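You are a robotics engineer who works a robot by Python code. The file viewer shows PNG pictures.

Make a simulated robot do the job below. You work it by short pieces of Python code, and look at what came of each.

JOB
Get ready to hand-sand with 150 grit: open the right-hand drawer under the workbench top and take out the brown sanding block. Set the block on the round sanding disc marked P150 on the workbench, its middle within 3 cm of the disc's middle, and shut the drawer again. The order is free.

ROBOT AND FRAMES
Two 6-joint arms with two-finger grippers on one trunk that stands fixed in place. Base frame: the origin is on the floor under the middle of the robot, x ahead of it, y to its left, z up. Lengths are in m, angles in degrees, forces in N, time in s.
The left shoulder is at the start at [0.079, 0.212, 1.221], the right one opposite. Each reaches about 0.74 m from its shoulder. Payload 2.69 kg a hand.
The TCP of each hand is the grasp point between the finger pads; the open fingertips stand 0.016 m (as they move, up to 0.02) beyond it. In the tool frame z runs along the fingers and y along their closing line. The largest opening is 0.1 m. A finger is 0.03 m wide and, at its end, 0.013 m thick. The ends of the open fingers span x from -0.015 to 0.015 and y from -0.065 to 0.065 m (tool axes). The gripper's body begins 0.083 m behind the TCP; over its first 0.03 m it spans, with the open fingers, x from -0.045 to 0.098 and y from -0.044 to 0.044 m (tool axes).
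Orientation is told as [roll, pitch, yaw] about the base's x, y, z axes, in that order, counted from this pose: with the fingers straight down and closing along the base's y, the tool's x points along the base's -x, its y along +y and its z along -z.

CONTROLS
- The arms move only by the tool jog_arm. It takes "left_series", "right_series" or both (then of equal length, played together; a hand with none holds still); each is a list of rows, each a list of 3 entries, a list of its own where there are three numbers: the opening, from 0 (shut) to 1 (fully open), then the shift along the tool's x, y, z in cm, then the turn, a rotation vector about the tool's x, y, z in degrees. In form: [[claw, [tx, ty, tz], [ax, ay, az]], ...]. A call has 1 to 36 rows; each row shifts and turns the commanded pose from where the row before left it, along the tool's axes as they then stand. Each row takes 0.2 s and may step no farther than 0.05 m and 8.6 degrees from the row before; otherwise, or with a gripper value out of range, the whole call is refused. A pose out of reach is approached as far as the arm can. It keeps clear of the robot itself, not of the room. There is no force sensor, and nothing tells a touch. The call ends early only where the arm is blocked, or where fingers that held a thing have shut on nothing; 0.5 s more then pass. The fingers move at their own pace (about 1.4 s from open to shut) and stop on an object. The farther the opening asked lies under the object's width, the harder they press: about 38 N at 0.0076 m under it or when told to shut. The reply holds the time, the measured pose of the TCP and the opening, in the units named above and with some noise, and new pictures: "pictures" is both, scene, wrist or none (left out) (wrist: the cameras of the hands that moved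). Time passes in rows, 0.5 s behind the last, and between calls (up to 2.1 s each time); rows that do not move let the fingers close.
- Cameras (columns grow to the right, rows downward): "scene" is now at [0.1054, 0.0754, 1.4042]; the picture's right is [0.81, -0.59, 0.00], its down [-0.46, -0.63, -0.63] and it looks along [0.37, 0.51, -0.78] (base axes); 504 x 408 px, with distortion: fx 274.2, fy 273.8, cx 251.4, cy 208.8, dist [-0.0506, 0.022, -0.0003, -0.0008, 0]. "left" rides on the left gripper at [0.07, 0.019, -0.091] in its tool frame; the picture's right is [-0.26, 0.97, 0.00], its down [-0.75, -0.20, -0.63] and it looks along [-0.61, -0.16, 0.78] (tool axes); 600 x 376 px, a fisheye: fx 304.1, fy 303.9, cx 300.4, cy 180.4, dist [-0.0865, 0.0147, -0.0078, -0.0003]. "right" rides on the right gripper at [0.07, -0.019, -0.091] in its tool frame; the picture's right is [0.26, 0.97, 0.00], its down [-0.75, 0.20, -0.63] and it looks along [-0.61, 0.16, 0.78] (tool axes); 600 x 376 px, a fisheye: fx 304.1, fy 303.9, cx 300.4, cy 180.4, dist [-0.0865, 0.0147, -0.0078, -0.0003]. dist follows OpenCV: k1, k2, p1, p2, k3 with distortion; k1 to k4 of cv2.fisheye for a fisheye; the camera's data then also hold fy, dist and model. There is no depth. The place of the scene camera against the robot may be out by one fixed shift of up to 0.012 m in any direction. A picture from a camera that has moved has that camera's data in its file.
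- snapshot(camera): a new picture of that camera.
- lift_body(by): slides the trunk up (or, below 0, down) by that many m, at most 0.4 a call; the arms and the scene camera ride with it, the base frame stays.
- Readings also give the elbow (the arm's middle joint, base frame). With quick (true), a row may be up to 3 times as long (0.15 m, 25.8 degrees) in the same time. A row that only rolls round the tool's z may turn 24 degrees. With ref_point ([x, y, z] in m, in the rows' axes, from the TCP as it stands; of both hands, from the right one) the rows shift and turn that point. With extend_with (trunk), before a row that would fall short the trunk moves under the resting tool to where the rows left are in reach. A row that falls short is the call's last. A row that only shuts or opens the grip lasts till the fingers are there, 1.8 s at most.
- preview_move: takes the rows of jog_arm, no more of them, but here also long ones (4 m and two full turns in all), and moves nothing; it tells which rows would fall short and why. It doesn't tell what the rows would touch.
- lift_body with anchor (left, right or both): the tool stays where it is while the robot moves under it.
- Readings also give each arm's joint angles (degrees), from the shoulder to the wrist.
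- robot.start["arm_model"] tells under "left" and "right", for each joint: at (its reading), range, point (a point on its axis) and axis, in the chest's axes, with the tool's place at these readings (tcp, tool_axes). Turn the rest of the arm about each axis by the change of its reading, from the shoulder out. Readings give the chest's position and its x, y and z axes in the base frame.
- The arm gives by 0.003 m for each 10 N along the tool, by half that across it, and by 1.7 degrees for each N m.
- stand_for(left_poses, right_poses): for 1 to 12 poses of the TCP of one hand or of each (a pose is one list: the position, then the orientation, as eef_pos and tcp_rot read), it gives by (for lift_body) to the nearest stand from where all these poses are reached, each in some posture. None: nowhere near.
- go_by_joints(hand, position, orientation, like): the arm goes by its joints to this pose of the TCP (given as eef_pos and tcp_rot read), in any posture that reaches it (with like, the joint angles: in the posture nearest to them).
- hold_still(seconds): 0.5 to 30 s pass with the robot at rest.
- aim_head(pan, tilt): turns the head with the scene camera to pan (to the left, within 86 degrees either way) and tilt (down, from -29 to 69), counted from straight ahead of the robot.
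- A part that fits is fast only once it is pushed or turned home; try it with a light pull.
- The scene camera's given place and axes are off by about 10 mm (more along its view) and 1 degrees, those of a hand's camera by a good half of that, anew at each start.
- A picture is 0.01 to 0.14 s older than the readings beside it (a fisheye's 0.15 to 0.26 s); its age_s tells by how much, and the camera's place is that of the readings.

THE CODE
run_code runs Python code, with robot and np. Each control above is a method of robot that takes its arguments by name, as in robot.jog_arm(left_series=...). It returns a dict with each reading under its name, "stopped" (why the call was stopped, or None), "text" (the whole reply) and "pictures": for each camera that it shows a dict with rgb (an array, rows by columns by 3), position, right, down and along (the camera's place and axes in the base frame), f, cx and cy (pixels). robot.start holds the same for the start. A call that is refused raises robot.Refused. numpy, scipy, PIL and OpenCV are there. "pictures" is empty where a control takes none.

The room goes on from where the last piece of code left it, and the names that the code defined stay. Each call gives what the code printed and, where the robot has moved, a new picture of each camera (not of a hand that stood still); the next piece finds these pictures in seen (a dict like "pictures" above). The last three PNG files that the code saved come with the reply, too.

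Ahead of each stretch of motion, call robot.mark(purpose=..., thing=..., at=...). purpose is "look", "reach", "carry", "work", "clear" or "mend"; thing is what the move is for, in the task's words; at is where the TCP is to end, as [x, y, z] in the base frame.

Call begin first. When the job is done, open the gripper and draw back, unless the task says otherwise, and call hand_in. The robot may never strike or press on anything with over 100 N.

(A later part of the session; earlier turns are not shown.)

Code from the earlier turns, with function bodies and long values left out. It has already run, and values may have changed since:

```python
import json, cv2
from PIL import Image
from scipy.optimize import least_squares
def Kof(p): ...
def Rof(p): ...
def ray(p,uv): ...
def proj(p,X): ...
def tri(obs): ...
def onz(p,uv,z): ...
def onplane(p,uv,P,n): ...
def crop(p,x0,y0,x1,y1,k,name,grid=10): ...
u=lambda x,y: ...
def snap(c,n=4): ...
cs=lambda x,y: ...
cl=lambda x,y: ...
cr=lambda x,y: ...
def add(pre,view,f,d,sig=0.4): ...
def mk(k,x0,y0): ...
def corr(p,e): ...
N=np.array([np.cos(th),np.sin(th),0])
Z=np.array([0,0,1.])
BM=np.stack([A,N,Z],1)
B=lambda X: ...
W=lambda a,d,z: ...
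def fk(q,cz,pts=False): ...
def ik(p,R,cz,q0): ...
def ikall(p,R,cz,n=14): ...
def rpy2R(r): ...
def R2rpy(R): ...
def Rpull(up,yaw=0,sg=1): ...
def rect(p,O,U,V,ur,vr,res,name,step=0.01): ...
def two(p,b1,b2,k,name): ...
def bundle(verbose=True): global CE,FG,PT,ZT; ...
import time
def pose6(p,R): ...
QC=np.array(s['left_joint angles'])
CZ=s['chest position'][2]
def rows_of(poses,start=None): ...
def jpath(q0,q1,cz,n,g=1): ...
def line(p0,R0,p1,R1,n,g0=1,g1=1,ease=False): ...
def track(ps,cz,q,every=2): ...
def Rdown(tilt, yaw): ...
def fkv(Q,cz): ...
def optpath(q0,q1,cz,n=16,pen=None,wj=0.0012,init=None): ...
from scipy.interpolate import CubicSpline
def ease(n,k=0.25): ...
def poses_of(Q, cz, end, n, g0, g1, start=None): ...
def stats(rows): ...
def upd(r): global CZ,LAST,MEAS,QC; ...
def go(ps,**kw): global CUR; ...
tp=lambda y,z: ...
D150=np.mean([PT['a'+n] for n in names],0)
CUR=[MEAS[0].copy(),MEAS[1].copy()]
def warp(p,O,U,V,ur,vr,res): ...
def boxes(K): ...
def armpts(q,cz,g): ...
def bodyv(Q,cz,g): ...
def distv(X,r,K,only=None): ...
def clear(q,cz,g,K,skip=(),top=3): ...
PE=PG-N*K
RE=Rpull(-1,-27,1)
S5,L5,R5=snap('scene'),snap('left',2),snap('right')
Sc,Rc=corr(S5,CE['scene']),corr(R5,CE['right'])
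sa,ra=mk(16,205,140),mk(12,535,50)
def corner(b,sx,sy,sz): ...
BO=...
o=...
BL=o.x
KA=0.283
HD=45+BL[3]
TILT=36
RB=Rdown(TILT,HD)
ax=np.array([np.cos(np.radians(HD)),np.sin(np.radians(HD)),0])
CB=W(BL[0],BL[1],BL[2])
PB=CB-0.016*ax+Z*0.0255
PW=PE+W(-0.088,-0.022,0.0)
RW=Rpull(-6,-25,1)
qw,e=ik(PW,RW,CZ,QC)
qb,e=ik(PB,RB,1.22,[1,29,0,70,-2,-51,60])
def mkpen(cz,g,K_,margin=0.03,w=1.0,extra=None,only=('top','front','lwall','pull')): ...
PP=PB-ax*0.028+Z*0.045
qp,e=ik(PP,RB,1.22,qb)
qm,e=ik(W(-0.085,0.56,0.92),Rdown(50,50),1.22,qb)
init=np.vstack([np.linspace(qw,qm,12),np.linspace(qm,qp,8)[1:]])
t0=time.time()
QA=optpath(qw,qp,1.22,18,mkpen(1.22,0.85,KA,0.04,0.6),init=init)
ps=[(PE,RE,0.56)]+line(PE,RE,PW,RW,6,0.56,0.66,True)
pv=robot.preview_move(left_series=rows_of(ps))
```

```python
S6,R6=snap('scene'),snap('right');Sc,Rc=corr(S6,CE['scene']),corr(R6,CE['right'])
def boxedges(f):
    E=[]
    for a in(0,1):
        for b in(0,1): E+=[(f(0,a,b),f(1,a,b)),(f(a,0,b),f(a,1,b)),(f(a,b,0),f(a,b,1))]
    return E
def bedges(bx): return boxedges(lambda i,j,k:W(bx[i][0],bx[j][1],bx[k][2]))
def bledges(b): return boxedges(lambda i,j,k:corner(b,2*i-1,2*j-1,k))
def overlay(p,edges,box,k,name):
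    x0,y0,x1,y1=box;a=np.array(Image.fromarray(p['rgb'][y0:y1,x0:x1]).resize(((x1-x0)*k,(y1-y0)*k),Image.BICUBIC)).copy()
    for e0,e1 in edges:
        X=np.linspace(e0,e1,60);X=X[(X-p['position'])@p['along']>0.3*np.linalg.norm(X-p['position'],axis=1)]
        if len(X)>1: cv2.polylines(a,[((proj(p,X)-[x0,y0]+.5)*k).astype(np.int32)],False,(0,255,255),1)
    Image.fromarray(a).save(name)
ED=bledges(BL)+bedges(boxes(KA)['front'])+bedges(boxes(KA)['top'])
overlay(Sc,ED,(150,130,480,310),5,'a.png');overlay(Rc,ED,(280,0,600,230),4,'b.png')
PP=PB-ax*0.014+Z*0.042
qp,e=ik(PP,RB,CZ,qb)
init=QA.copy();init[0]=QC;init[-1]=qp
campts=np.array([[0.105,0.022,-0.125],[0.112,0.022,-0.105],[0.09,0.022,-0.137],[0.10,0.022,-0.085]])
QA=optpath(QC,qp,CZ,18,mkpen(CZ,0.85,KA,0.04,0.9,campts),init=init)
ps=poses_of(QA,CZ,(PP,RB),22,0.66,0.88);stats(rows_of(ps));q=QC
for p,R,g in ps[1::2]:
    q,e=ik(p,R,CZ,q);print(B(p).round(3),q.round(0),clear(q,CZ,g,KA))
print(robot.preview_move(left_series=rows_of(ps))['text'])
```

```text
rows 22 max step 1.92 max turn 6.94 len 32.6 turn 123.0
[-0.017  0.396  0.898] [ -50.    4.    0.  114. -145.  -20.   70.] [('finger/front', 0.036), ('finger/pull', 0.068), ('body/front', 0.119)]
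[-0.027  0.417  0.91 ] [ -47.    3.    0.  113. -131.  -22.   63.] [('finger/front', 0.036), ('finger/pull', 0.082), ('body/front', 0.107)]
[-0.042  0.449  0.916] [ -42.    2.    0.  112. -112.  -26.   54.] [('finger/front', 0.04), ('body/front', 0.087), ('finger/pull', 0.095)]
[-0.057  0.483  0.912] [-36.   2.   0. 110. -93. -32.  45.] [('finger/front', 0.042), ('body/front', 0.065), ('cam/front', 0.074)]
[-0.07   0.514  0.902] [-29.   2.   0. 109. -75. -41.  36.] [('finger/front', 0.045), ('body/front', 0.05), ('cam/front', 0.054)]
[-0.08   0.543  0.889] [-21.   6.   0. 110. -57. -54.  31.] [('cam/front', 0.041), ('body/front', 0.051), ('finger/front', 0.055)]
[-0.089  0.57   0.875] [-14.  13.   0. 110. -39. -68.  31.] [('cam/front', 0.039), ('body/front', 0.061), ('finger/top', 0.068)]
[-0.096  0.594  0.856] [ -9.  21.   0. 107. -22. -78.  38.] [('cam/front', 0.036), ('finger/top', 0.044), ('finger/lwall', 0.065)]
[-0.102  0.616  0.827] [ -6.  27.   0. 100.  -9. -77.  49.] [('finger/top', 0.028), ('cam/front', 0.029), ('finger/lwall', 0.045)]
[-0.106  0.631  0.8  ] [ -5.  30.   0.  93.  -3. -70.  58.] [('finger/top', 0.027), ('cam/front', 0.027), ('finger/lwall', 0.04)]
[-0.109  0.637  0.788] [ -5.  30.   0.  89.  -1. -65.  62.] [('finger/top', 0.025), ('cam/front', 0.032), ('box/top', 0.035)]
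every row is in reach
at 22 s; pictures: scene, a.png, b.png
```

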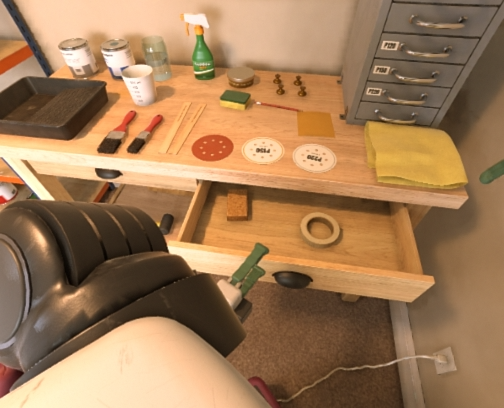

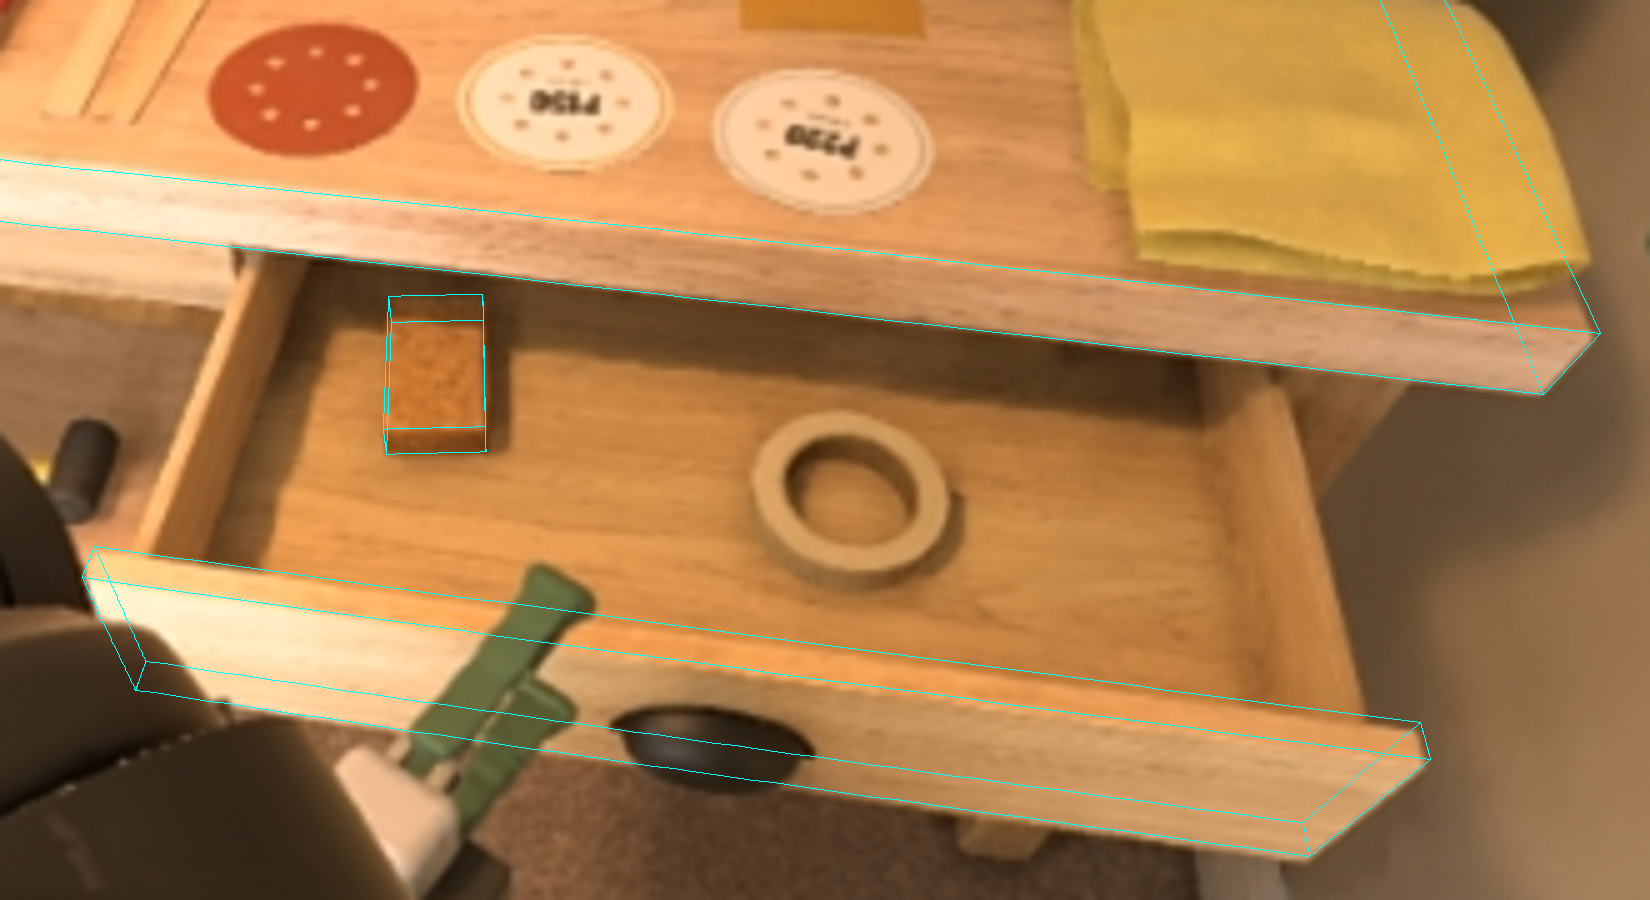

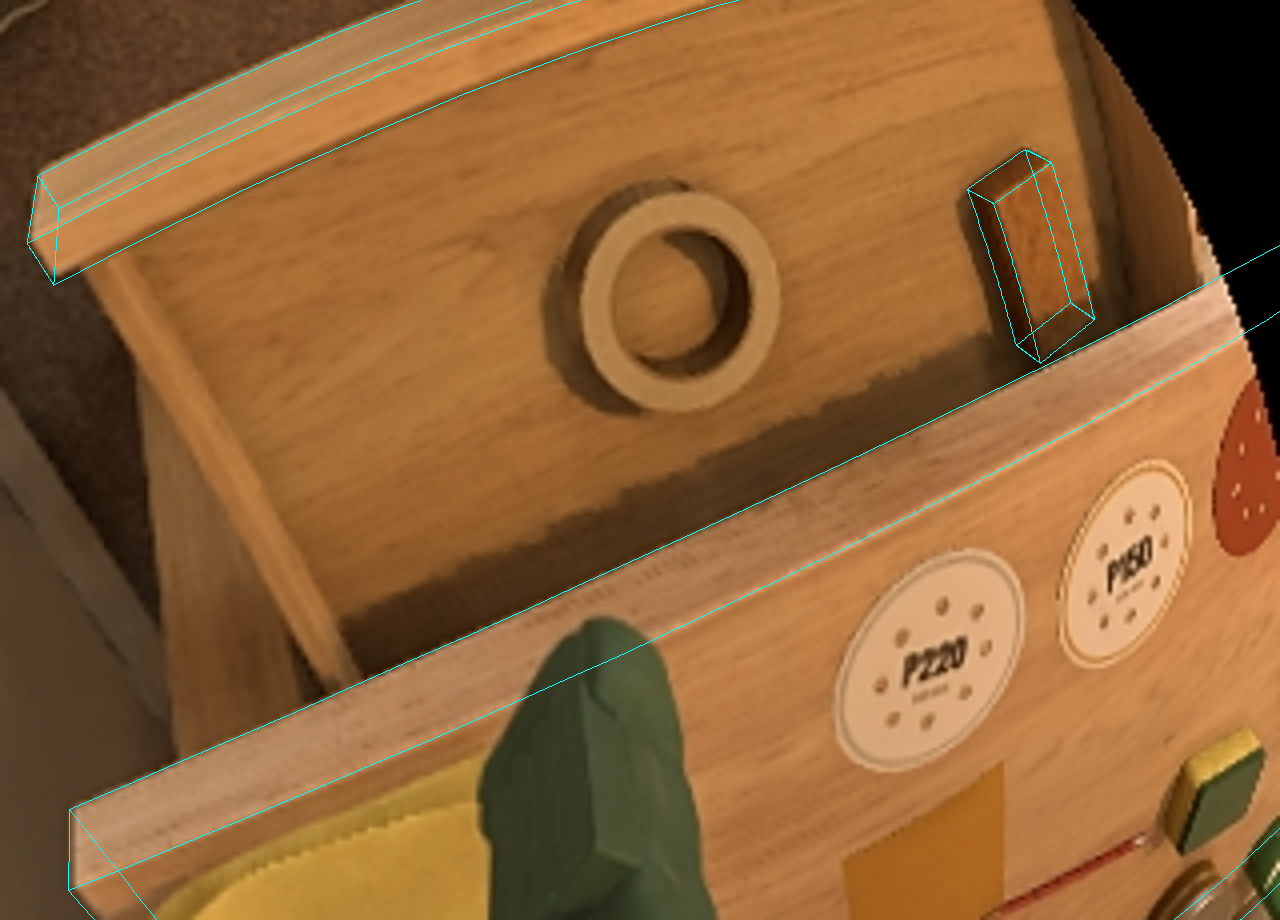

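```python
robot.mark(purpose='reach',thing='brown sanding block',at=PB.tolist())
r=go(ps)
L7,R7=snap('left',3),snap('right',3);Lc,Rc=corr(L7,CE['left']),corr(R7,CE['right'])
overlay(Lc,ED,(100,0,500,376),3,'a.png');overlay(Rc,ED,(440,0,600,140),7,'b.png')
```

```text
stopped None t 26.6 tcp [-0.1091  0.6382  0.7873] rot [0.1, -35.6, 55.3] gap 0.0874 q [ -4.7  30.9   0.   89.3  -0.1 -65.4  61.8] cz 1.2194
   err [-0.0005  0.0009 -0.0002] [-0.28  0.29 -0.11]
at 27 s; pictures: scene, left, a.png, b.png
```

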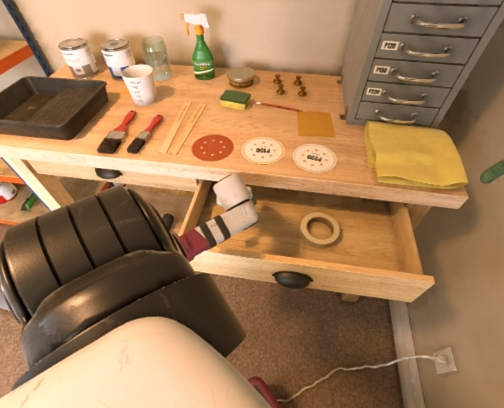

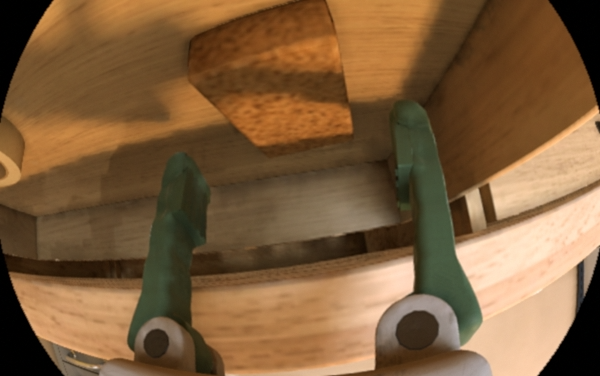

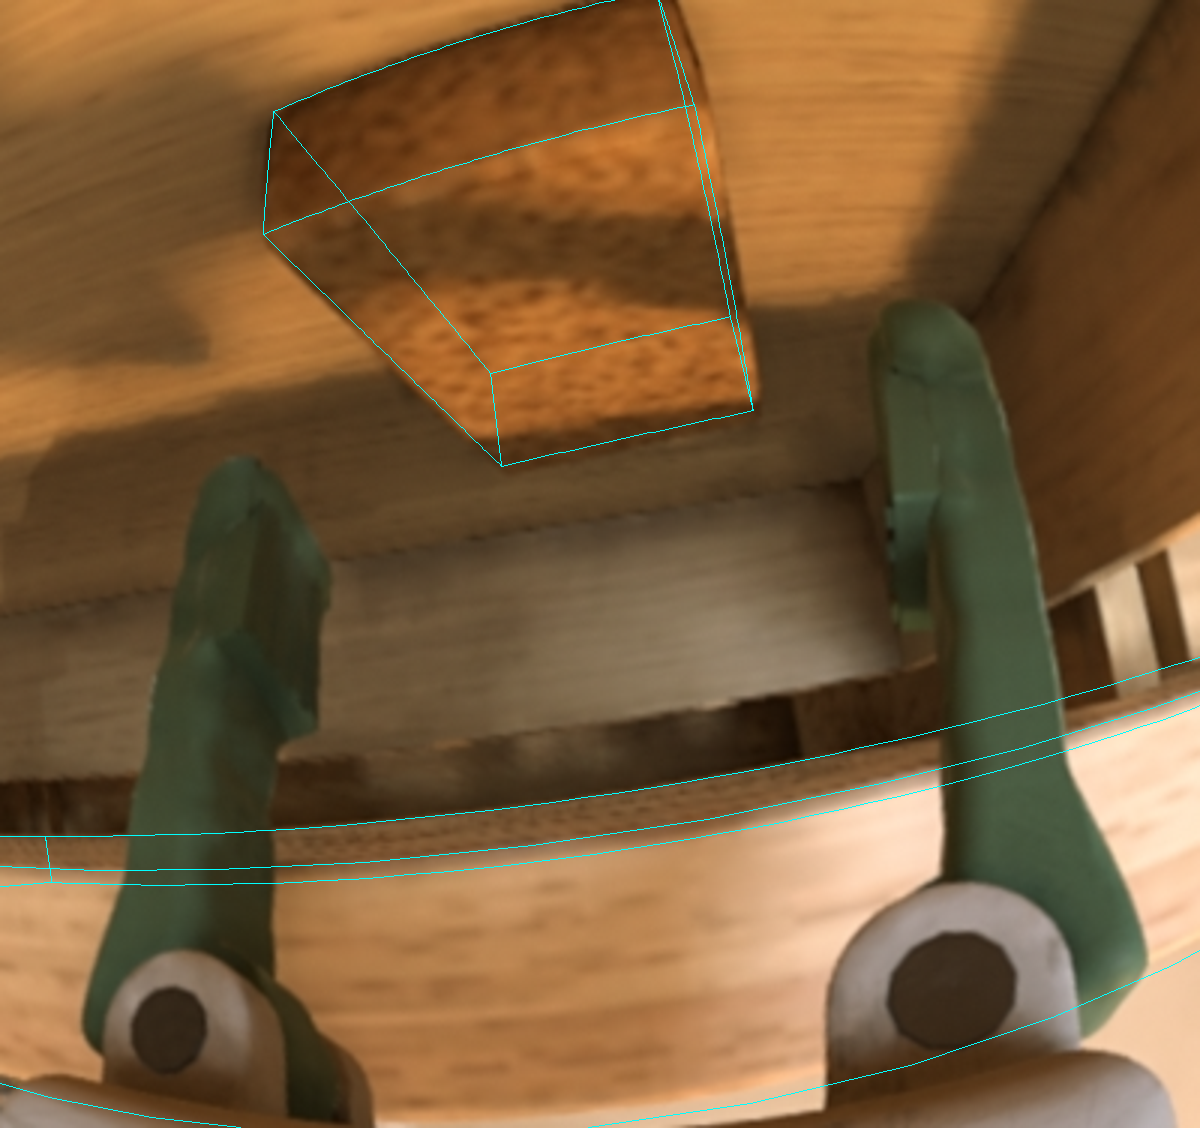

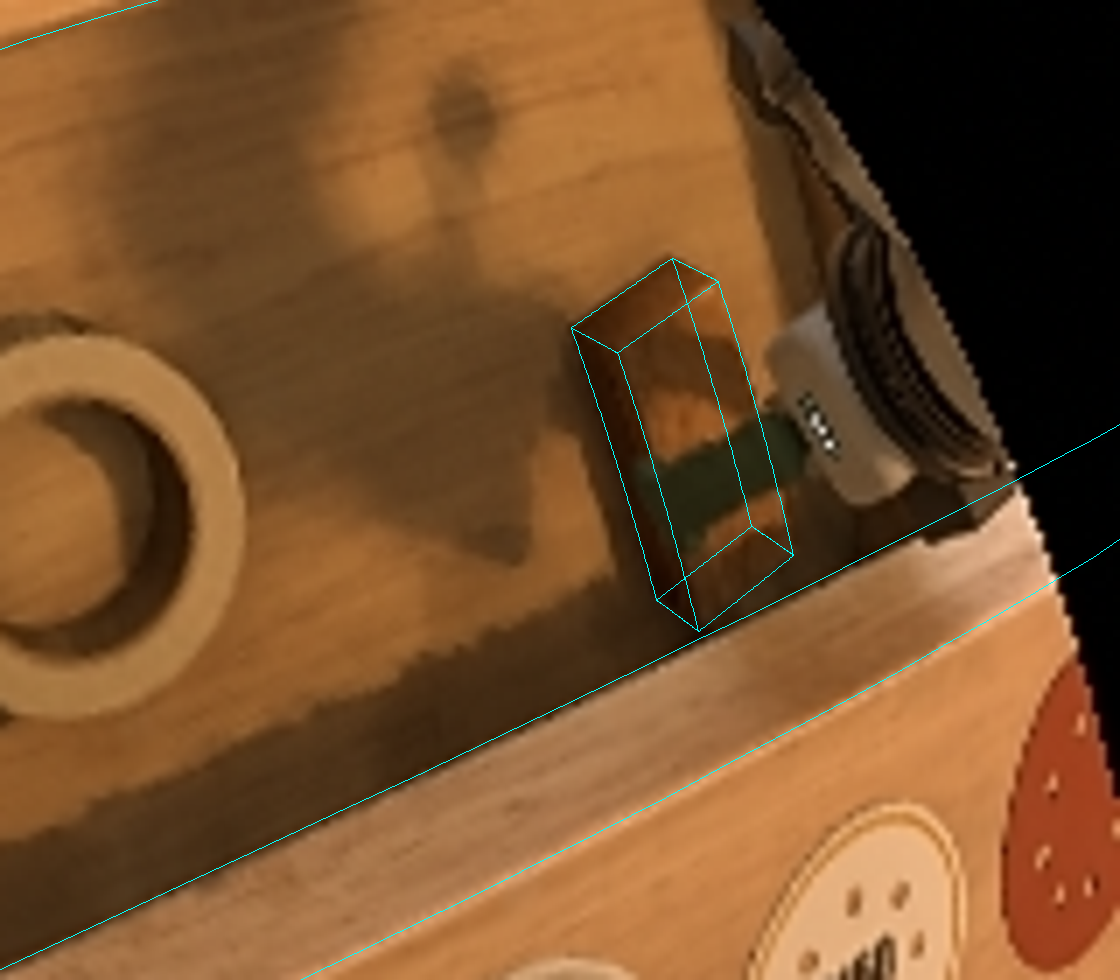

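```python
PB2=PB+W(-0.0005,-0.001,0.0003)
ps=line(*CUR,PB2,RB,6,0.88,0.82,True)+[(PB2,RB,0.5)]
r=go(ps)
L8=snap('left',3);Lc=corr(L8,CE['left']);overlay(Lc,ED,(100,0,500,376),3,'a.png');M8=[MEAS[0].copy(),MEAS[1].copy()]
```

```text
stopped None t 29.2 tcp [-0.1137  0.6511  0.7467] rot [0.2, -35.6, 55.1] gap 0.0621 q [ -0.9  28.4   0.   74.7  -2.7 -54.5  61.6] cz 1.2194
   err [-0.002   0.0011  0.0009] [-0.24  0.36 -0.25]
at 29 s; pictures: scene, left, a.png
```

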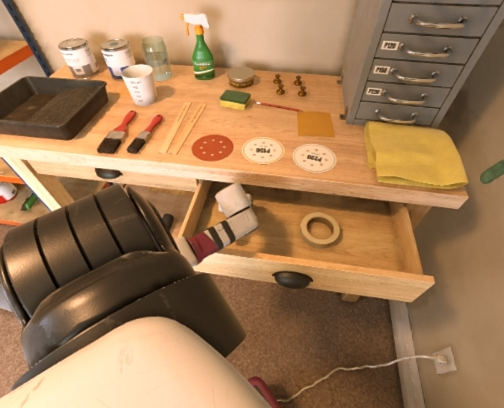

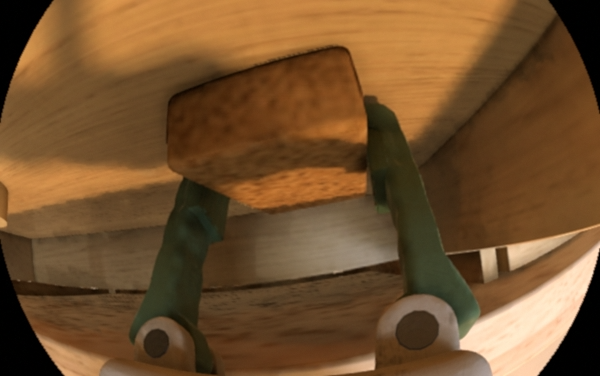

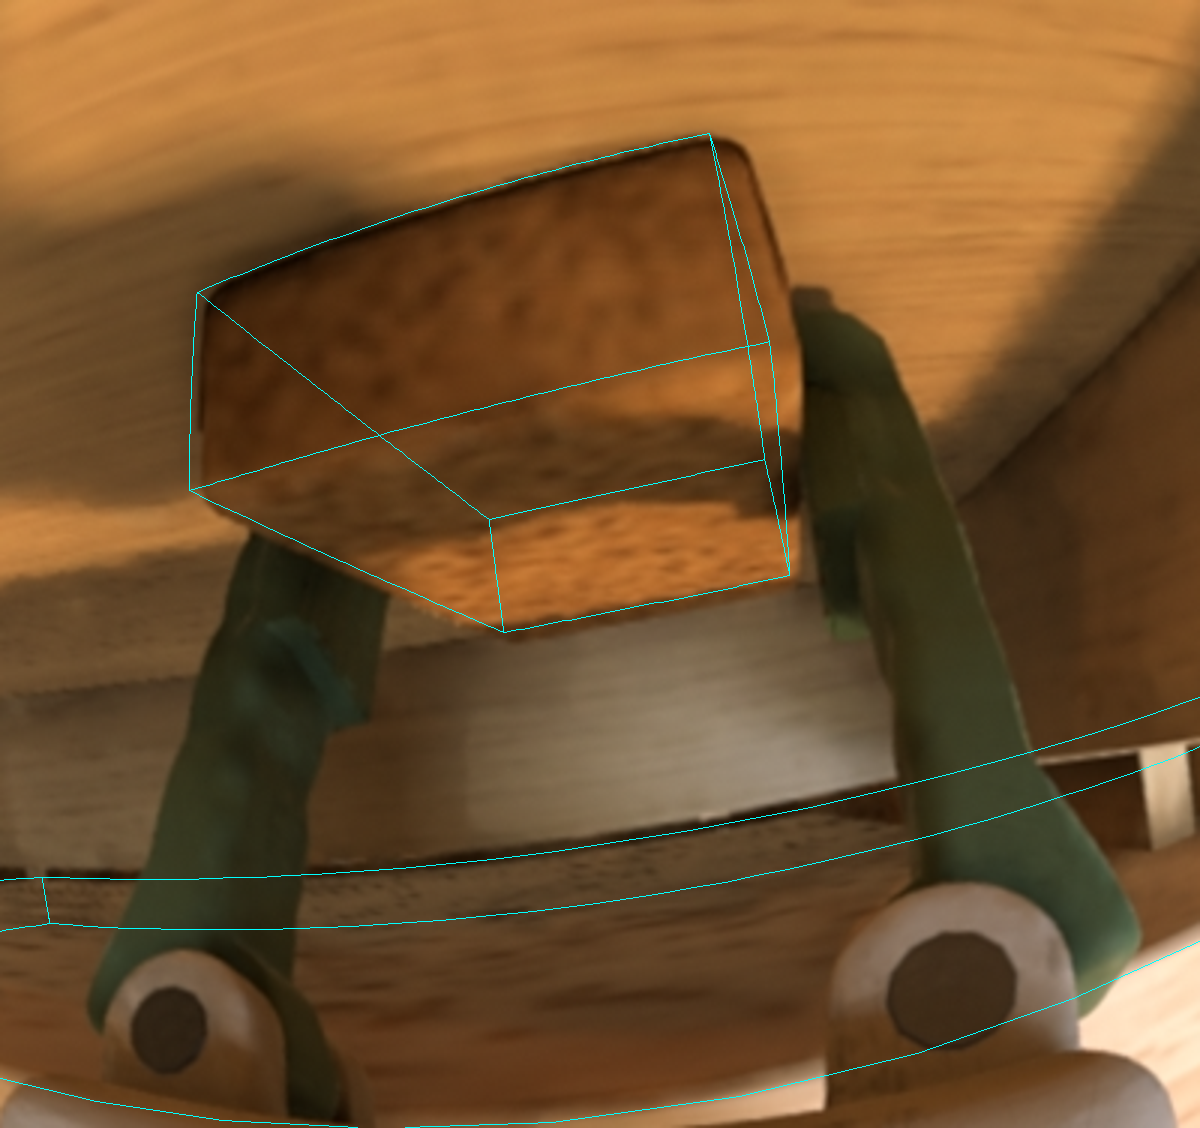

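```python
BL2=BL.copy();BL2[0]-=0.002;BL2[4]=0.063;BL2[5]=0.111;BL2[1]+=0.001
bp=np.array([corner(BL2,sx,sy,sz) for sx in(-1,1) for sy in(-1,-.5,0,.5,1) for sz in(0,1)])
BT=(bp-M8[0])@M8[1];CT=(W(BL2[0],BL2[1],BL2[2])-M8[0])@M8[1]
RPL=Rdown(TILT,47);RPLm=Rdown(35.6,47)
PPL=D150-RPLm@CT;print(B(PPL))
PRE=PPL+Z*0.018-N*0.003
qe,e=ik(PRE,RPL,CZ,[19,42,0,78,15,-74,47])
way=[(CUR[0],RB),(W(-0.107,0.625,0.785),RB),(W(-0.10,0.57,0.835),Rdown(32,52)),(W(-0.09,0.565,0.90),Rdown(36,50)),(W(-0.07,0.64,0.95),Rdown(38,48)),(PRE,RPL)]
qs=[QC]
for p,R in way[1:]: qs.append(ik(p,R,CZ,qs[-1])[0])
L_=np.r_[0,np.cumsum([np.linalg.norm(way[i+1][0]-way[i][0]) for i in range(5)])];L_/=L_[-1]
n=26;init=CubicSpline(L_,np.array(qs))(np.linspace(0,1,n+1))
base=mkpen(CZ,0.62,KA,0.032,1.0,np.vstack([BT,campts]),('top','front','lwall','floor'))
def pen(Q,P,R):
    X,r,nm=bodyv(Q,CZ,0.62);ex=np.vstack([BT,campts])
    X=np.concatenate([X,(P[:,None]+np.einsum('nij,kj->nki',R,ex))@BM],1);r=np.r_[r,np.zeros(len(ex))]
    D,bn=distv(X,r,KA,('top','front','lwall','floor'));m=np.full((len(Q),1,len(bn)),0.032);i=np.arange(len(Q))
    m[:,0,bn.index('floor')]=np.minimum(0.025,0.009*i);m[:,0,bn.index('top')]=np.minimum(np.minimum(0.032,0.022+0.004*i),0.018+0.005*i[::-1])
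    v=np.maximum(m-D,0);tilt=np.degrees(np.arccos(-R[:,2,2]))
    return np.r_[(1.2*(v**4).sum(1)**0.25).ravel(),0.0006*(tilt-36),0.06*R[:,2,1]]
QB=optpath(QC,qe,CZ,n,pen,wj=0.0006,init=init)
ps=poses_of(QB,CZ,(PRE,RPL),28,0.5,0.5);stats(rows_of(ps));q=QC
for p,R,g in ps[1::2]:
    q,e=ik(p,R,CZ,q);D,bn=distv(B(p+BT@R.T),np.zeros(len(BT)),KA);D=D.min(0)
    print(B(p).round(3),R2rpy(R).round(0),q.round(0),clear(q,CZ,0.62,KA,top=2),'block',bn[D.argmin()],D.min().round(3))
print(robot.preview_move(left_series=rows_of(ps))['text'])
```

```text
[-0.0482  0.745   0.9078]
rows 28 max step 1.89 max turn 2.87 len 40.1 turn 33.1
[-0.11   0.646  0.754] [  0. -34.  54.] [ -2.  29.   0.  78.  -0. -58.  60.] [('finger/floor', 0.012), ('box/top', 0.024)] block floor 0.005
[-0.106  0.637  0.771] [  1. -31.  52.] [ -3.  31.   0.  85.   6. -65.  56.] [('box/top', 0.027), ('finger/floor', 0.028)] block floor 0.017
[-0.101  0.619  0.794] [  1. -26.  50.] [ -4.  35.   0.  95.  13. -75.  54.] [('cam/front', 0.031), ('box/top', 0.038)] block floor 0.034
[-0.095  0.589  0.815] [  1. -23.  47.] [ -8.  36.   0. 106.  16. -82.  55.] [('cam/front', 0.034), ('finger/top', 0.057)] block top 0.033
[-0.09   0.564  0.839] [  1. -26.  46.] [-12.  35.   0. 116.  13. -87.  56.] [('cam/front', 0.05), ('finger/lwall', 0.073)] block top 0.027
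[-0.084  0.556  0.871] [  0. -30.  45.] [-14.  35.   0. 124.   9. -90.  57.] [('cam/front', 0.073), ('finger/lwall', 0.085)] block top 0.034
[-0.079  0.559  0.903] [ -0. -34.  45.] [-14.  36.   0. 130.   7. -93.  59.] [('finger/top', 0.085), ('cam/front', 0.096)] block top 0.032
[-0.073  0.574  0.928] [ -0. -37.  45.] [-11.  39.   0. 131.   8. -94.  60.] [('finger/top', 0.078), ('cam/front', 0.114)] block top 0.027
[-0.067  0.604  0.938] [  0. -38.  46.] [ -6.  43.   0. 126.  11. -93.  61.] [('finger/top', 0.062), ('cam/front', 0.124)] block top 0.034
[-0.062  0.64   0.941] [  0. -38.  46.] [ -1.  45.   0. 118.  14. -91.  60.] [('finger/top', 0.043), ('cam/front', 0.137)] block top 0.034
[-0.056  0.677  0.94 ] [  0. -37.  46.] [  5.  46.   0. 108.  17. -88.  57.] [('finger/top', 0.037), ('body/top', 0.123)] block top 0.032
[-0.052  0.709  0.935] [  0. -36.  47.] [ 11.  45.   0.  97.  18. -84.  53.] [('finger/top', 0.032), ('cam/top', 0.1)] block top 0.027
[-0.05   0.731  0.929] [  0. -36.  47.] [ 15.  45.   0.  89.  17. -81.  50.] [('finger/top', 0.026), ('cam/top', 0.082)] block top 0.021
[-0.048  0.742  0.926] [ -0. -36.  47.] [ 17.  44.   0.  85.  17. -79.  48.] [('finger/top', 0.023), ('cam/top', 0.074)] block top 0.018
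every row is in reach
at 29 s; pictures: scene
```

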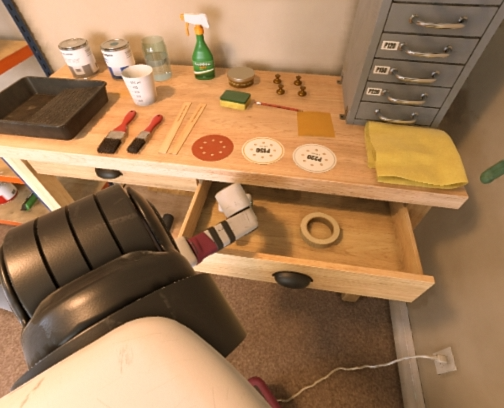

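```python
robot.mark(purpose='carry',thing='brown sanding block',at=PPL.tolist())
r=go(ps)
S9,L9,R9=snap('scene',3),snap('left',3),snap('right',3);Sc,Lc,Rc=corr(S9,CE['scene']),corr(L9,CE['left']),corr(R9,CE['right'])
def held(): 
    f=lambda X:MEAS[0]+MEAS[1]@(M8[1].T@(X-M8[0]));return [(f(a),f(b)) for a,b in bledges(BL2)]
circ=[D150+0.0625*np.array([np.cos(t),np.sin(t),0]) for t in np.linspace(0,2*np.pi,37)];CIRC=list(zip(circ[:-1],circ[1:]))
E2=held()+CIRC+bedges(boxes(KA)['top'])
overlay(Lc,E2,(60,0,520,376),3,'a.png');overlay(Rc,E2,(500,80,600,200),8,'b.png');overlay(Sc,E2,(200,70,330,190),8,'c.png')
```

```text
stopped None t 35.3 tcp [-0.0477  0.7418  0.927 ] rot [0.4, -35.9, 46.6] gap 0.0621 q [ 17.6  44.5   0.   85.   17.6 -79.   47.9] cz 1.2194
   err [ 0.0006 -0.0003  0.0012] [ 0.15  0.3  -0.17]
at 35 s; pictures: scene, left, a.png, b.png, c.png
```

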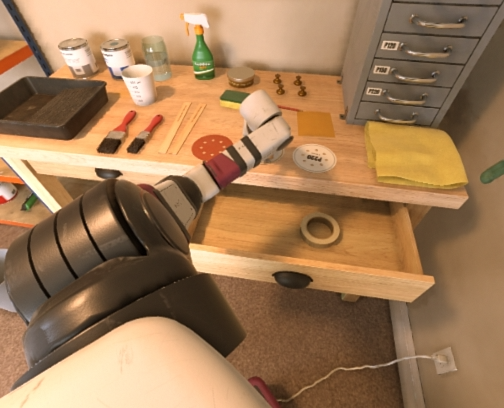

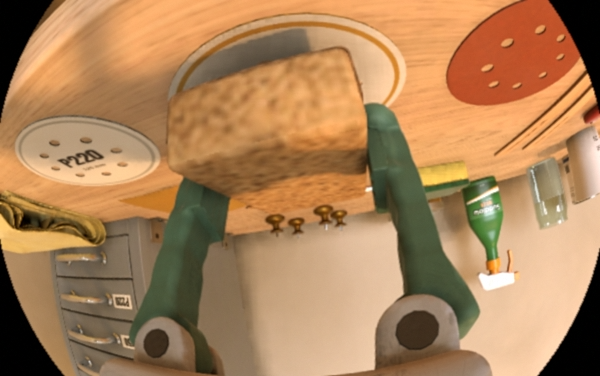

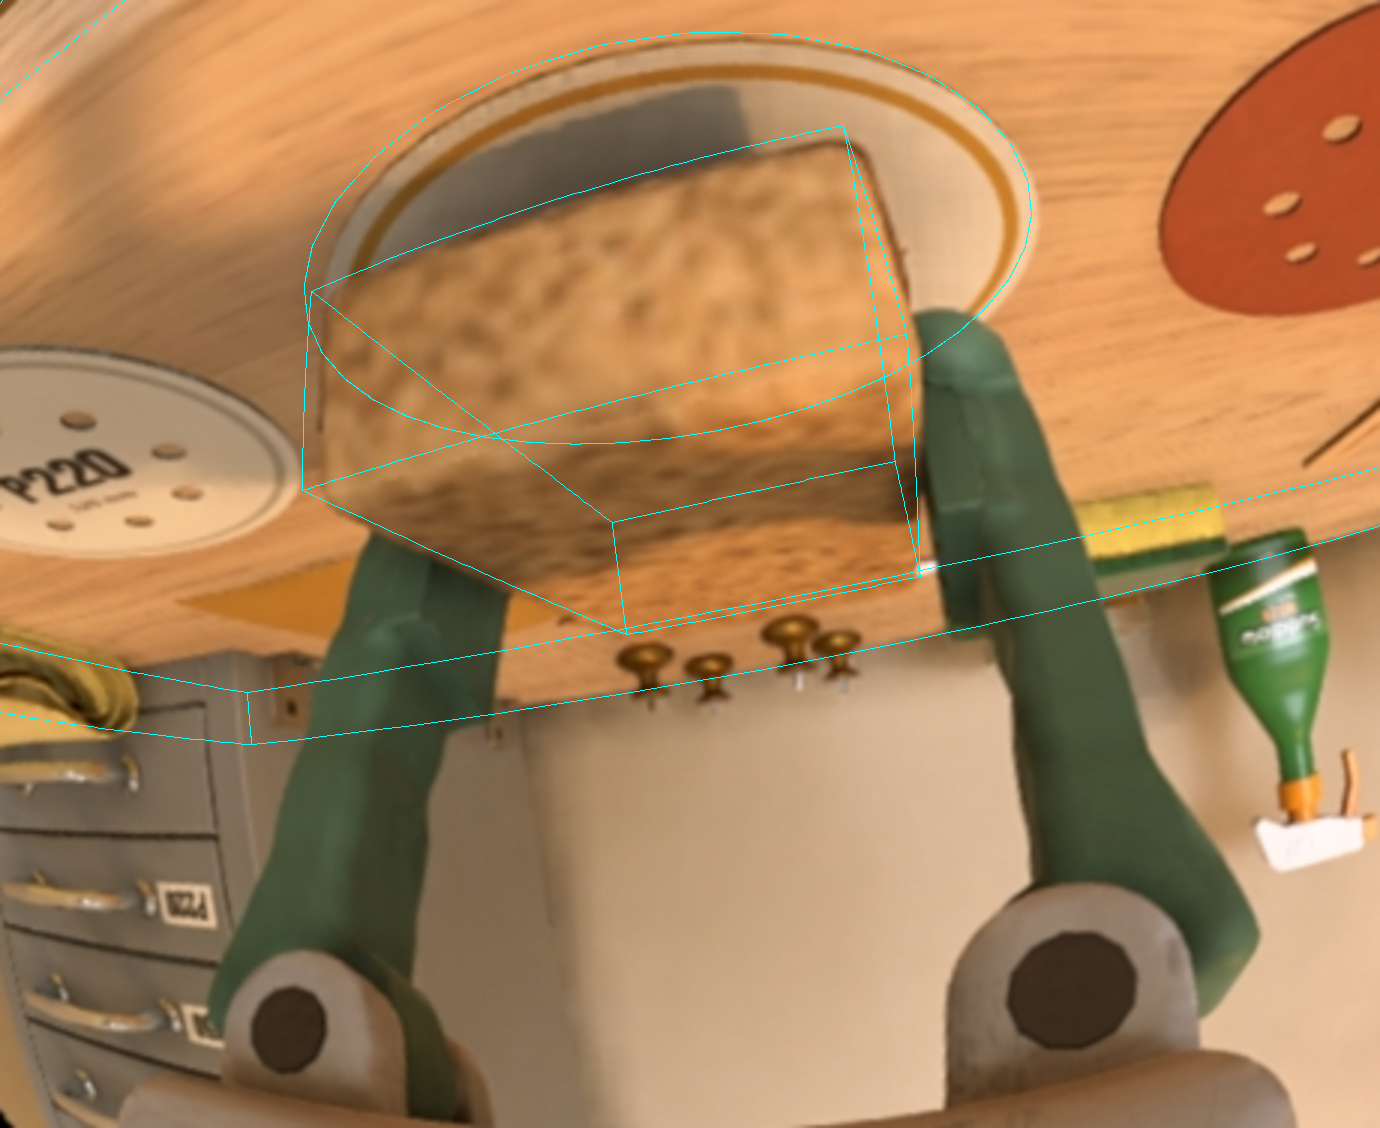

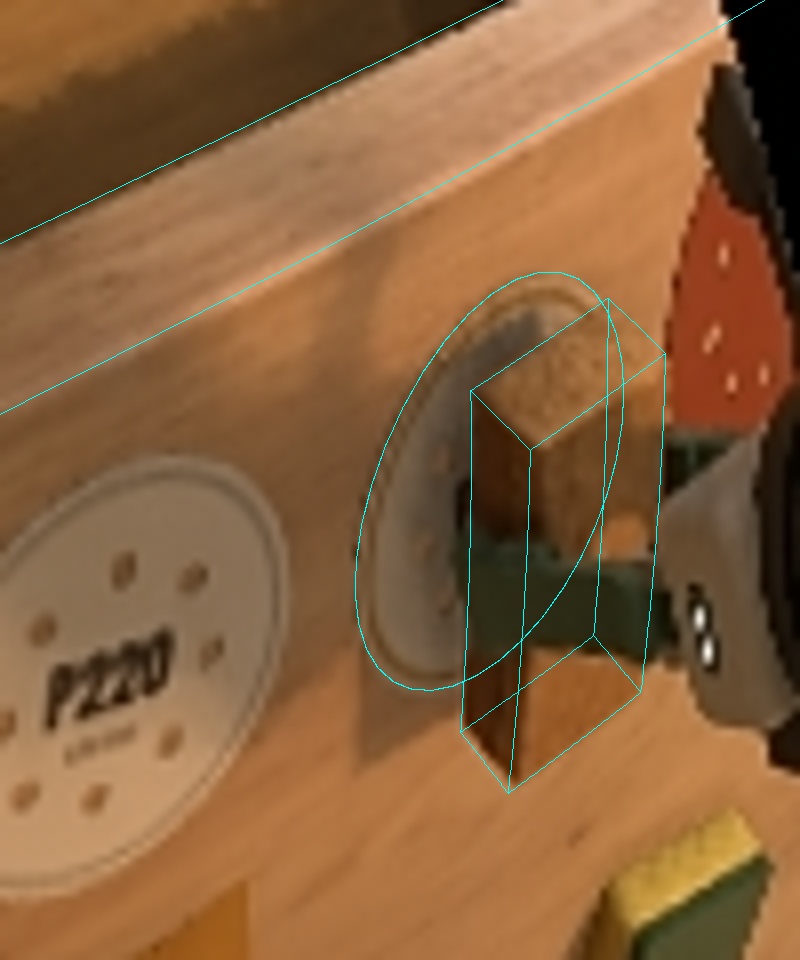

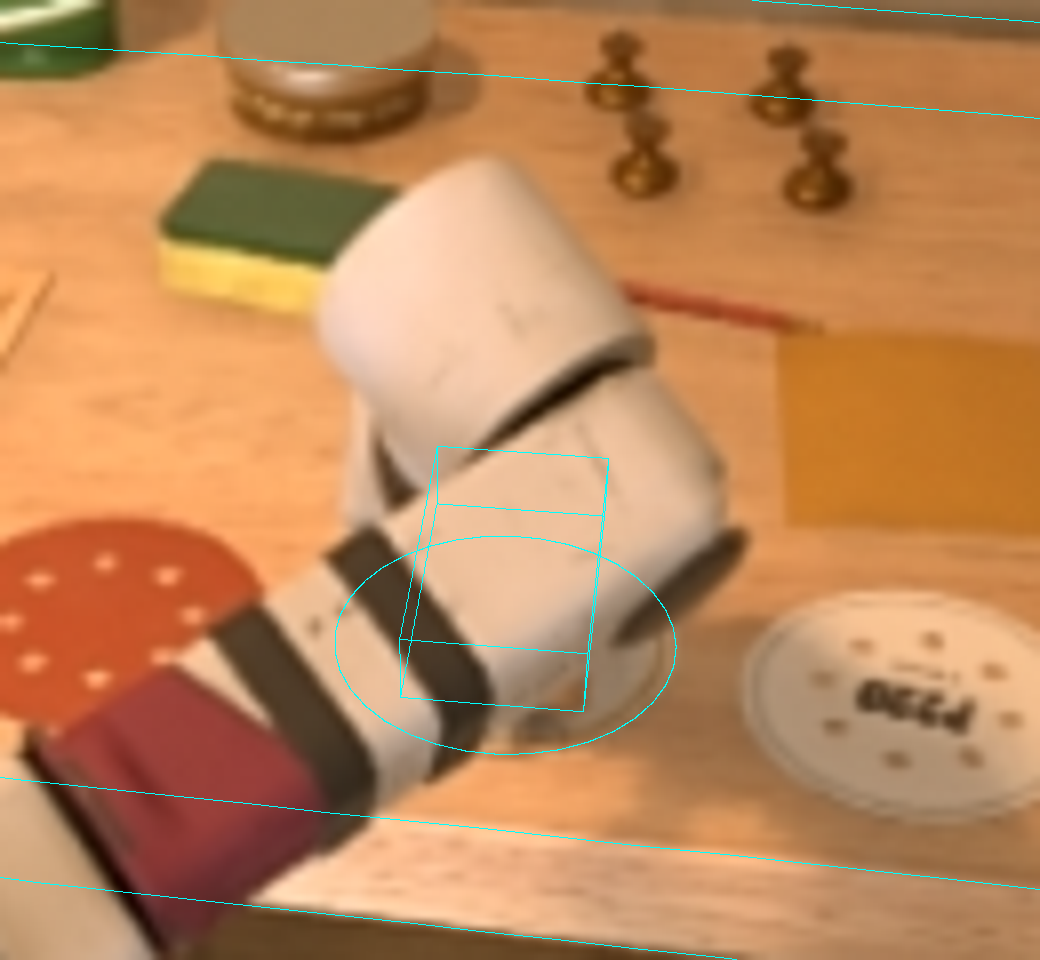

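```python
PD=W(-0.0495,0.7455,0.9052)
r=go(line(*CUR,PD,RPL,5,0.5,0.5,True)+[(PD,RPL,0.5),(PD,RPL,0.85)])
L10,R10=snap('left',2),snap('right',3);Lc,Rc=corr(L10,CE['left']),corr(R10,CE['right'])
overlay(Lc,CIRC,(60,0,520,376),3,'a.png');overlay(Rc,CIRC,(500,80,600,200),8,'b.png')
```

```text
stopped None t 37.1 tcp [-0.0494  0.7471  0.9066] rot [0.3, -35.9, 46.6] gap 0.0848 q [ 17.7  42.7   0.   80.7  16.1 -74.8  46.7] cz 1.2194
   err [0.0001 0.0016 0.0014] [ 0.09  0.25 -0.22]
at 37 s; pictures: scene, left, a.png, b.png
```

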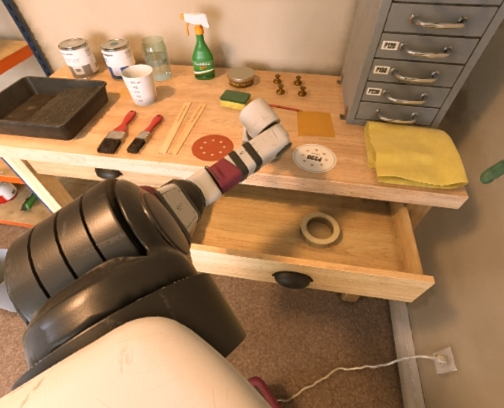

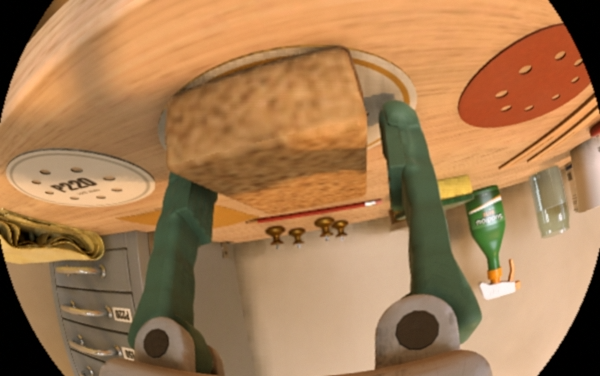

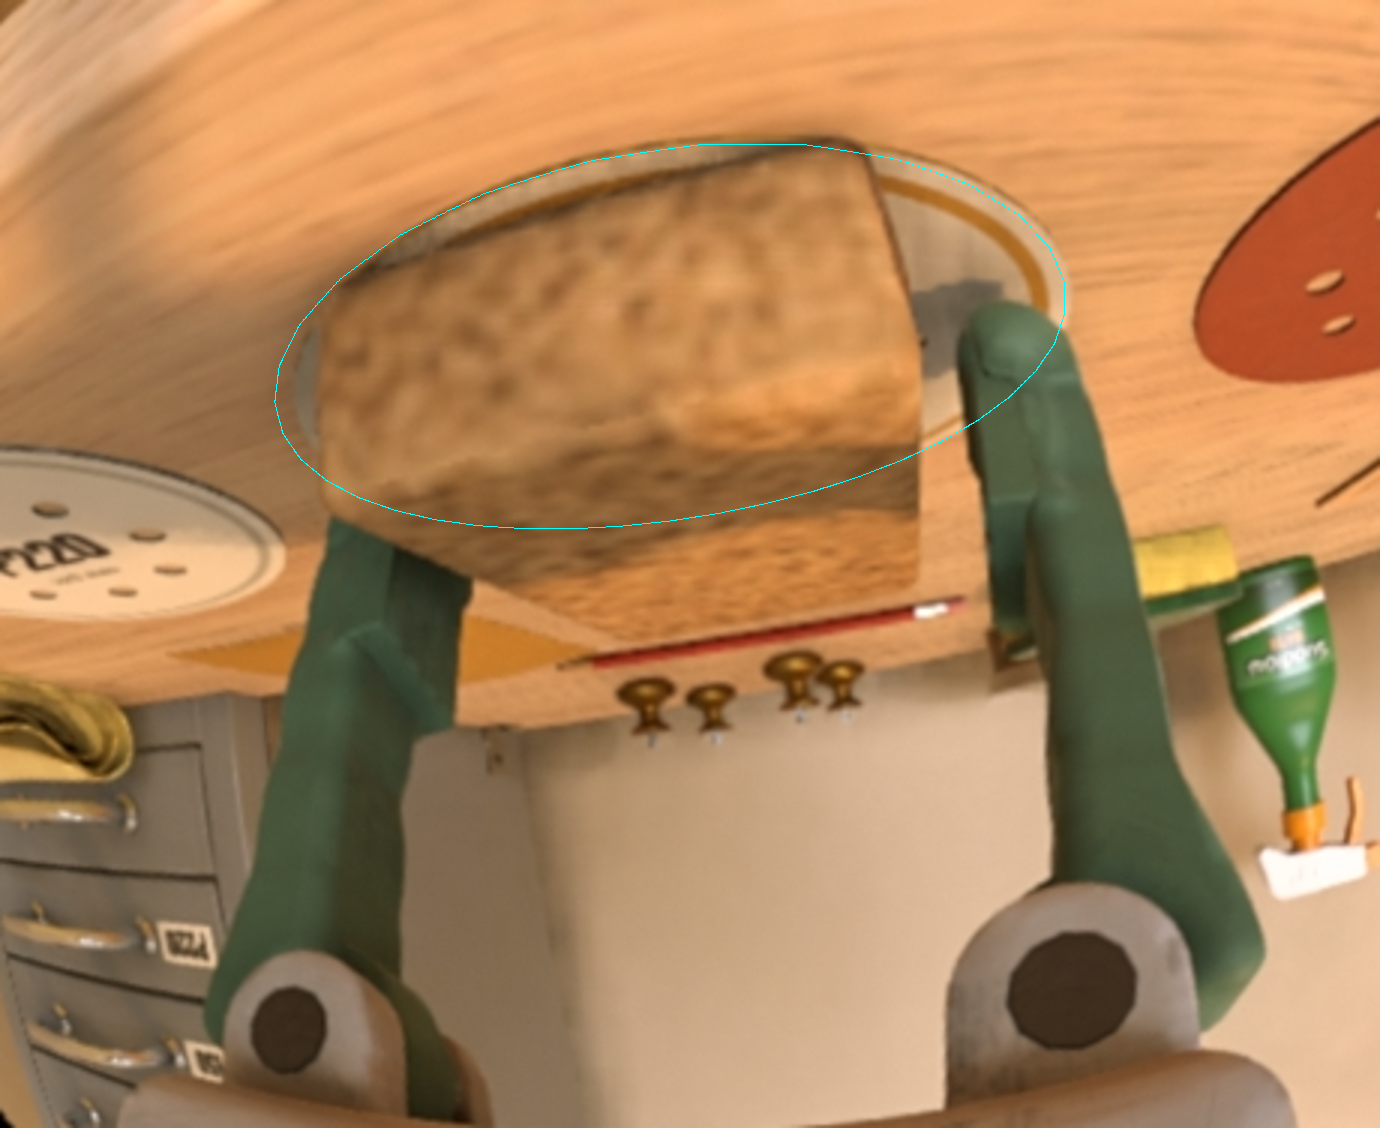

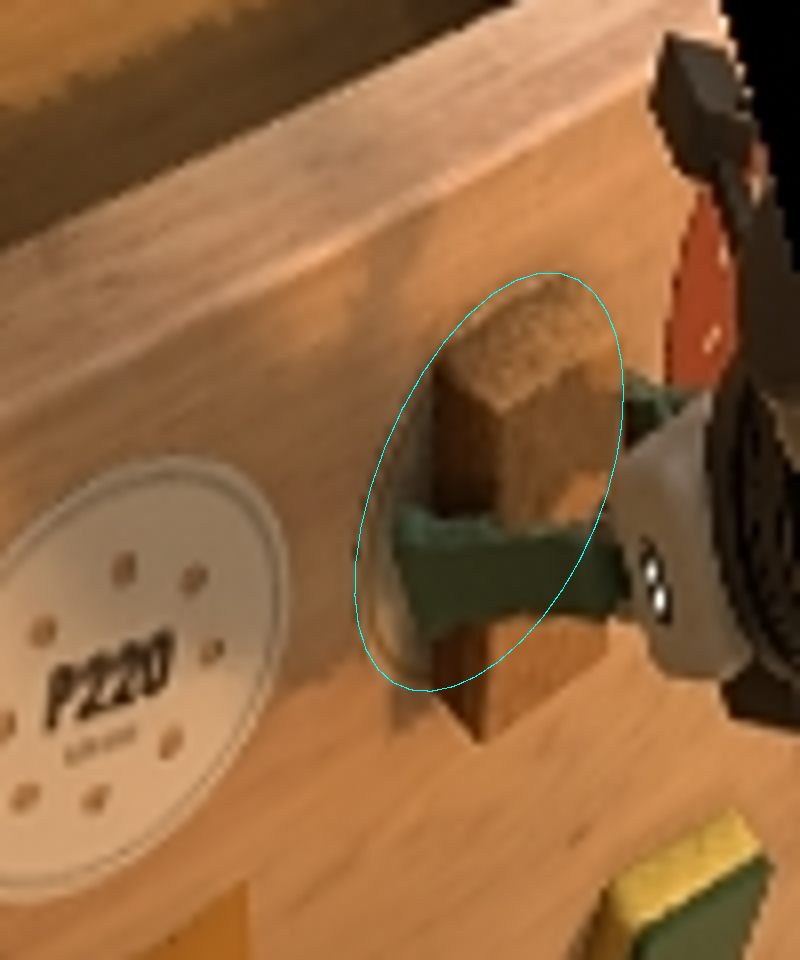

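```python
def tipfront(R,g):
    return max((R@[sx*.0085,sy*(g*0.056+0.003),0.012])@N for sx in(-1,1) for sy in(-1,1))+0.0065
for a in(-0.03,-0.07,-0.11):
  for hd in(45,25,10):
    for tilt in(15,30):
        R=Rdown(tilt,hd);q=np.array([-25,0,0,120,-20,-60,30.]);o=[]
        for z in(0.86,0.795):
            p=W(a,0.436-0.018-tipfront(R,.15),z);q,e=ik(p,R,CZ,q);o+=[q.round(0),round(e,3)]
        print(a,hd,tilt,*o)
for a in(-0.03,-0.08):
  for tilt,z in((52,0.765),(58,0.765),(58,0.775),(64,0.775)):
    R=Rdown(tilt,45);q,e=ik(W(a,0.722-tipfront(R,.15),z),R,CZ,[7,21,0,62,-39,-35,78]);print('end',a,tilt,z,q.round(0),round(e,4),clear(q,CZ,.15,0,top=4))
```

```text
-0.03 45 15 [ -13.   -6.    0.  138.  -16. -113.   31.] 0.0 [-19.  -7.   0. 126. -15. -95.  34.] 0.0
-0.03 45 30 [-23. -23.   0. 137. -32. -84.  19.] 0.001 [-28. -20.   0. 123. -30. -69.  29.] 0.0
-0.03 25 15 [ -16.   -2.    0.  142.   -7. -112.   17.] 0.0 [-21.  -4.   0. 129.  -7. -94.  16.] 0.0
-0.03 25 30 [-27. -15.   0. 143. -15. -86.   4.] 0.0 [-31. -13.   0. 128. -14. -68.   9.] 0.0
-0.03 10 15 [ -18.    3.    0.  144.    3. -112.    8.] 0.0 [-23.   0.   0. 130.   1. -94.   4.] 0.0
-0.03 10 30 [-30.  -5.   0. 144.  -2. -85.  -2.] 0.006 [-33.  -5.   0. 131.  -1. -69.  -3.] 0.0
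-0.07 45 15 [ -20.    5.    0.  143.   -5. -112.   39.] 0.0 [-25.   1.   0. 129.  -7. -94.  37.] 0.0
-0.07 45 30 [-29. -14.   0. 141. -24. -86.  24.] 0.0 [-33. -12.   0. 126. -23. -69.  31.] 0.0
-0.07 25 15 [ -24.    9.    0.  144.    3. -108.   24.] 0.007 [-28.   5.   0. 132.   1. -91.  20.] 0.0
-0.07 25 30 [-35.  -4.   0. 144.  -8. -81.  12.] 0.006 [-37.  -5.   0. 130.  -7. -66.  13.] 0.0
-0.07 10 15 [ -26.   15.    0.  144.   12. -104.   16.] 0.012 [-29.  10.   0. 133.   9. -89.   9.] 0.0
-0.07 10 30 [-39.   9.   0. 144.   7. -75.   7.] 0.012 [-39.   4.   0. 132.   6. -64.   3.] 0.0
-0.11 45 15 [ -29.   16.    0.  144.    5. -105.   48.] 0.008 [-31.  11.   0. 131.   1. -90.  43.] 0.0
-0.11 45 30 [-36.  -2.   0. 144. -15. -84.  32.] 0.0 [-38.  -3.   0. 128. -16. -67.  36.] 0.0
-0.11 25 15 [-34.  24.   0. 144.  15. -95.  35.] 0.014 [-35.  15.   0. 133.   9. -85.  26.] 0.0
-0.11 25 30 [-44.  10.   0. 144.   0. -73.  23.] 0.008 [-43.   5.   0. 131.  -1. -61.  19.] 0.0
-0.11 10 15 [-39.  35.   0. 144.  25. -85.  27.] 0.014 [-37.  20.   0. 133.  16. -81.  14.] 0.0
-0.11 10 30 [-49.  24.   0. 144.  13. -63.  18.] 0.006 [-46.  14.   0. 131.  11. -57.   8.] 0.0
end -0.03 52 0.765 [  9.  22.   0.  56. -30. -34.  72.] 0.0 [('finger/front', -0.003), ('box/top', 0.0), ('body/top', 0.013), ('finger/top', 0.016)]
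end -0.03 58 0.765 [  8.  22.   0.  50. -50. -28.  91.] 0.0 [('finger/front', -0.003), ('box/top', 0.009), ('body/top', 0.02), ('finger/top', 0.024)]
end -0.03 58 0.775 [  8.  22.   0.  55. -45. -30.  86.] 0.0 [('finger/front', -0.003), ('box/top', 0.009), ('finger/top', 0.015), ('body/top', 0.02)]
end -0.03 64 0.775 [  7.  22.   0.  48. -67. -27. 108.] 0.0 [('finger/front', -0.003), ('box/top', 0.017), ('finger/top', 0.021), ('body/top', 0.026)]
end -0.08 52 0.765 [  4.  27.   0.  60. -25. -31.  71.] 0.0 [('finger/front', -0.003), ('box/top', 0.0), ('body/top', 0.013), ('finger/top', 0.016)]
end -0.08 58 0.765 [  3.  26.   0.  53. -47. -24.  93.] 0.0 [('finger/front', -0.003), ('box/top', 0.009), ('body/top', 0.02), ('finger/top', 0.024)]
end -0.08 58 0.775 [  2.  26.   0.  57. -42. -27.  87.] 0.0 [('finger/front', -0.003), ('box/top', 0.009), ('finger/top', 0.015), ('body/top', 0.02)]
end -0.08 64 0.775 [  2.  27.   0.  50. -68. -23. 114.] 0.0 [('finger/front', -0.003), ('box/top', 0.017), ('finger/top', 0.021), ('body/top', 0.026)]
at 37 s; pictures: none, as the robot has not moved
```

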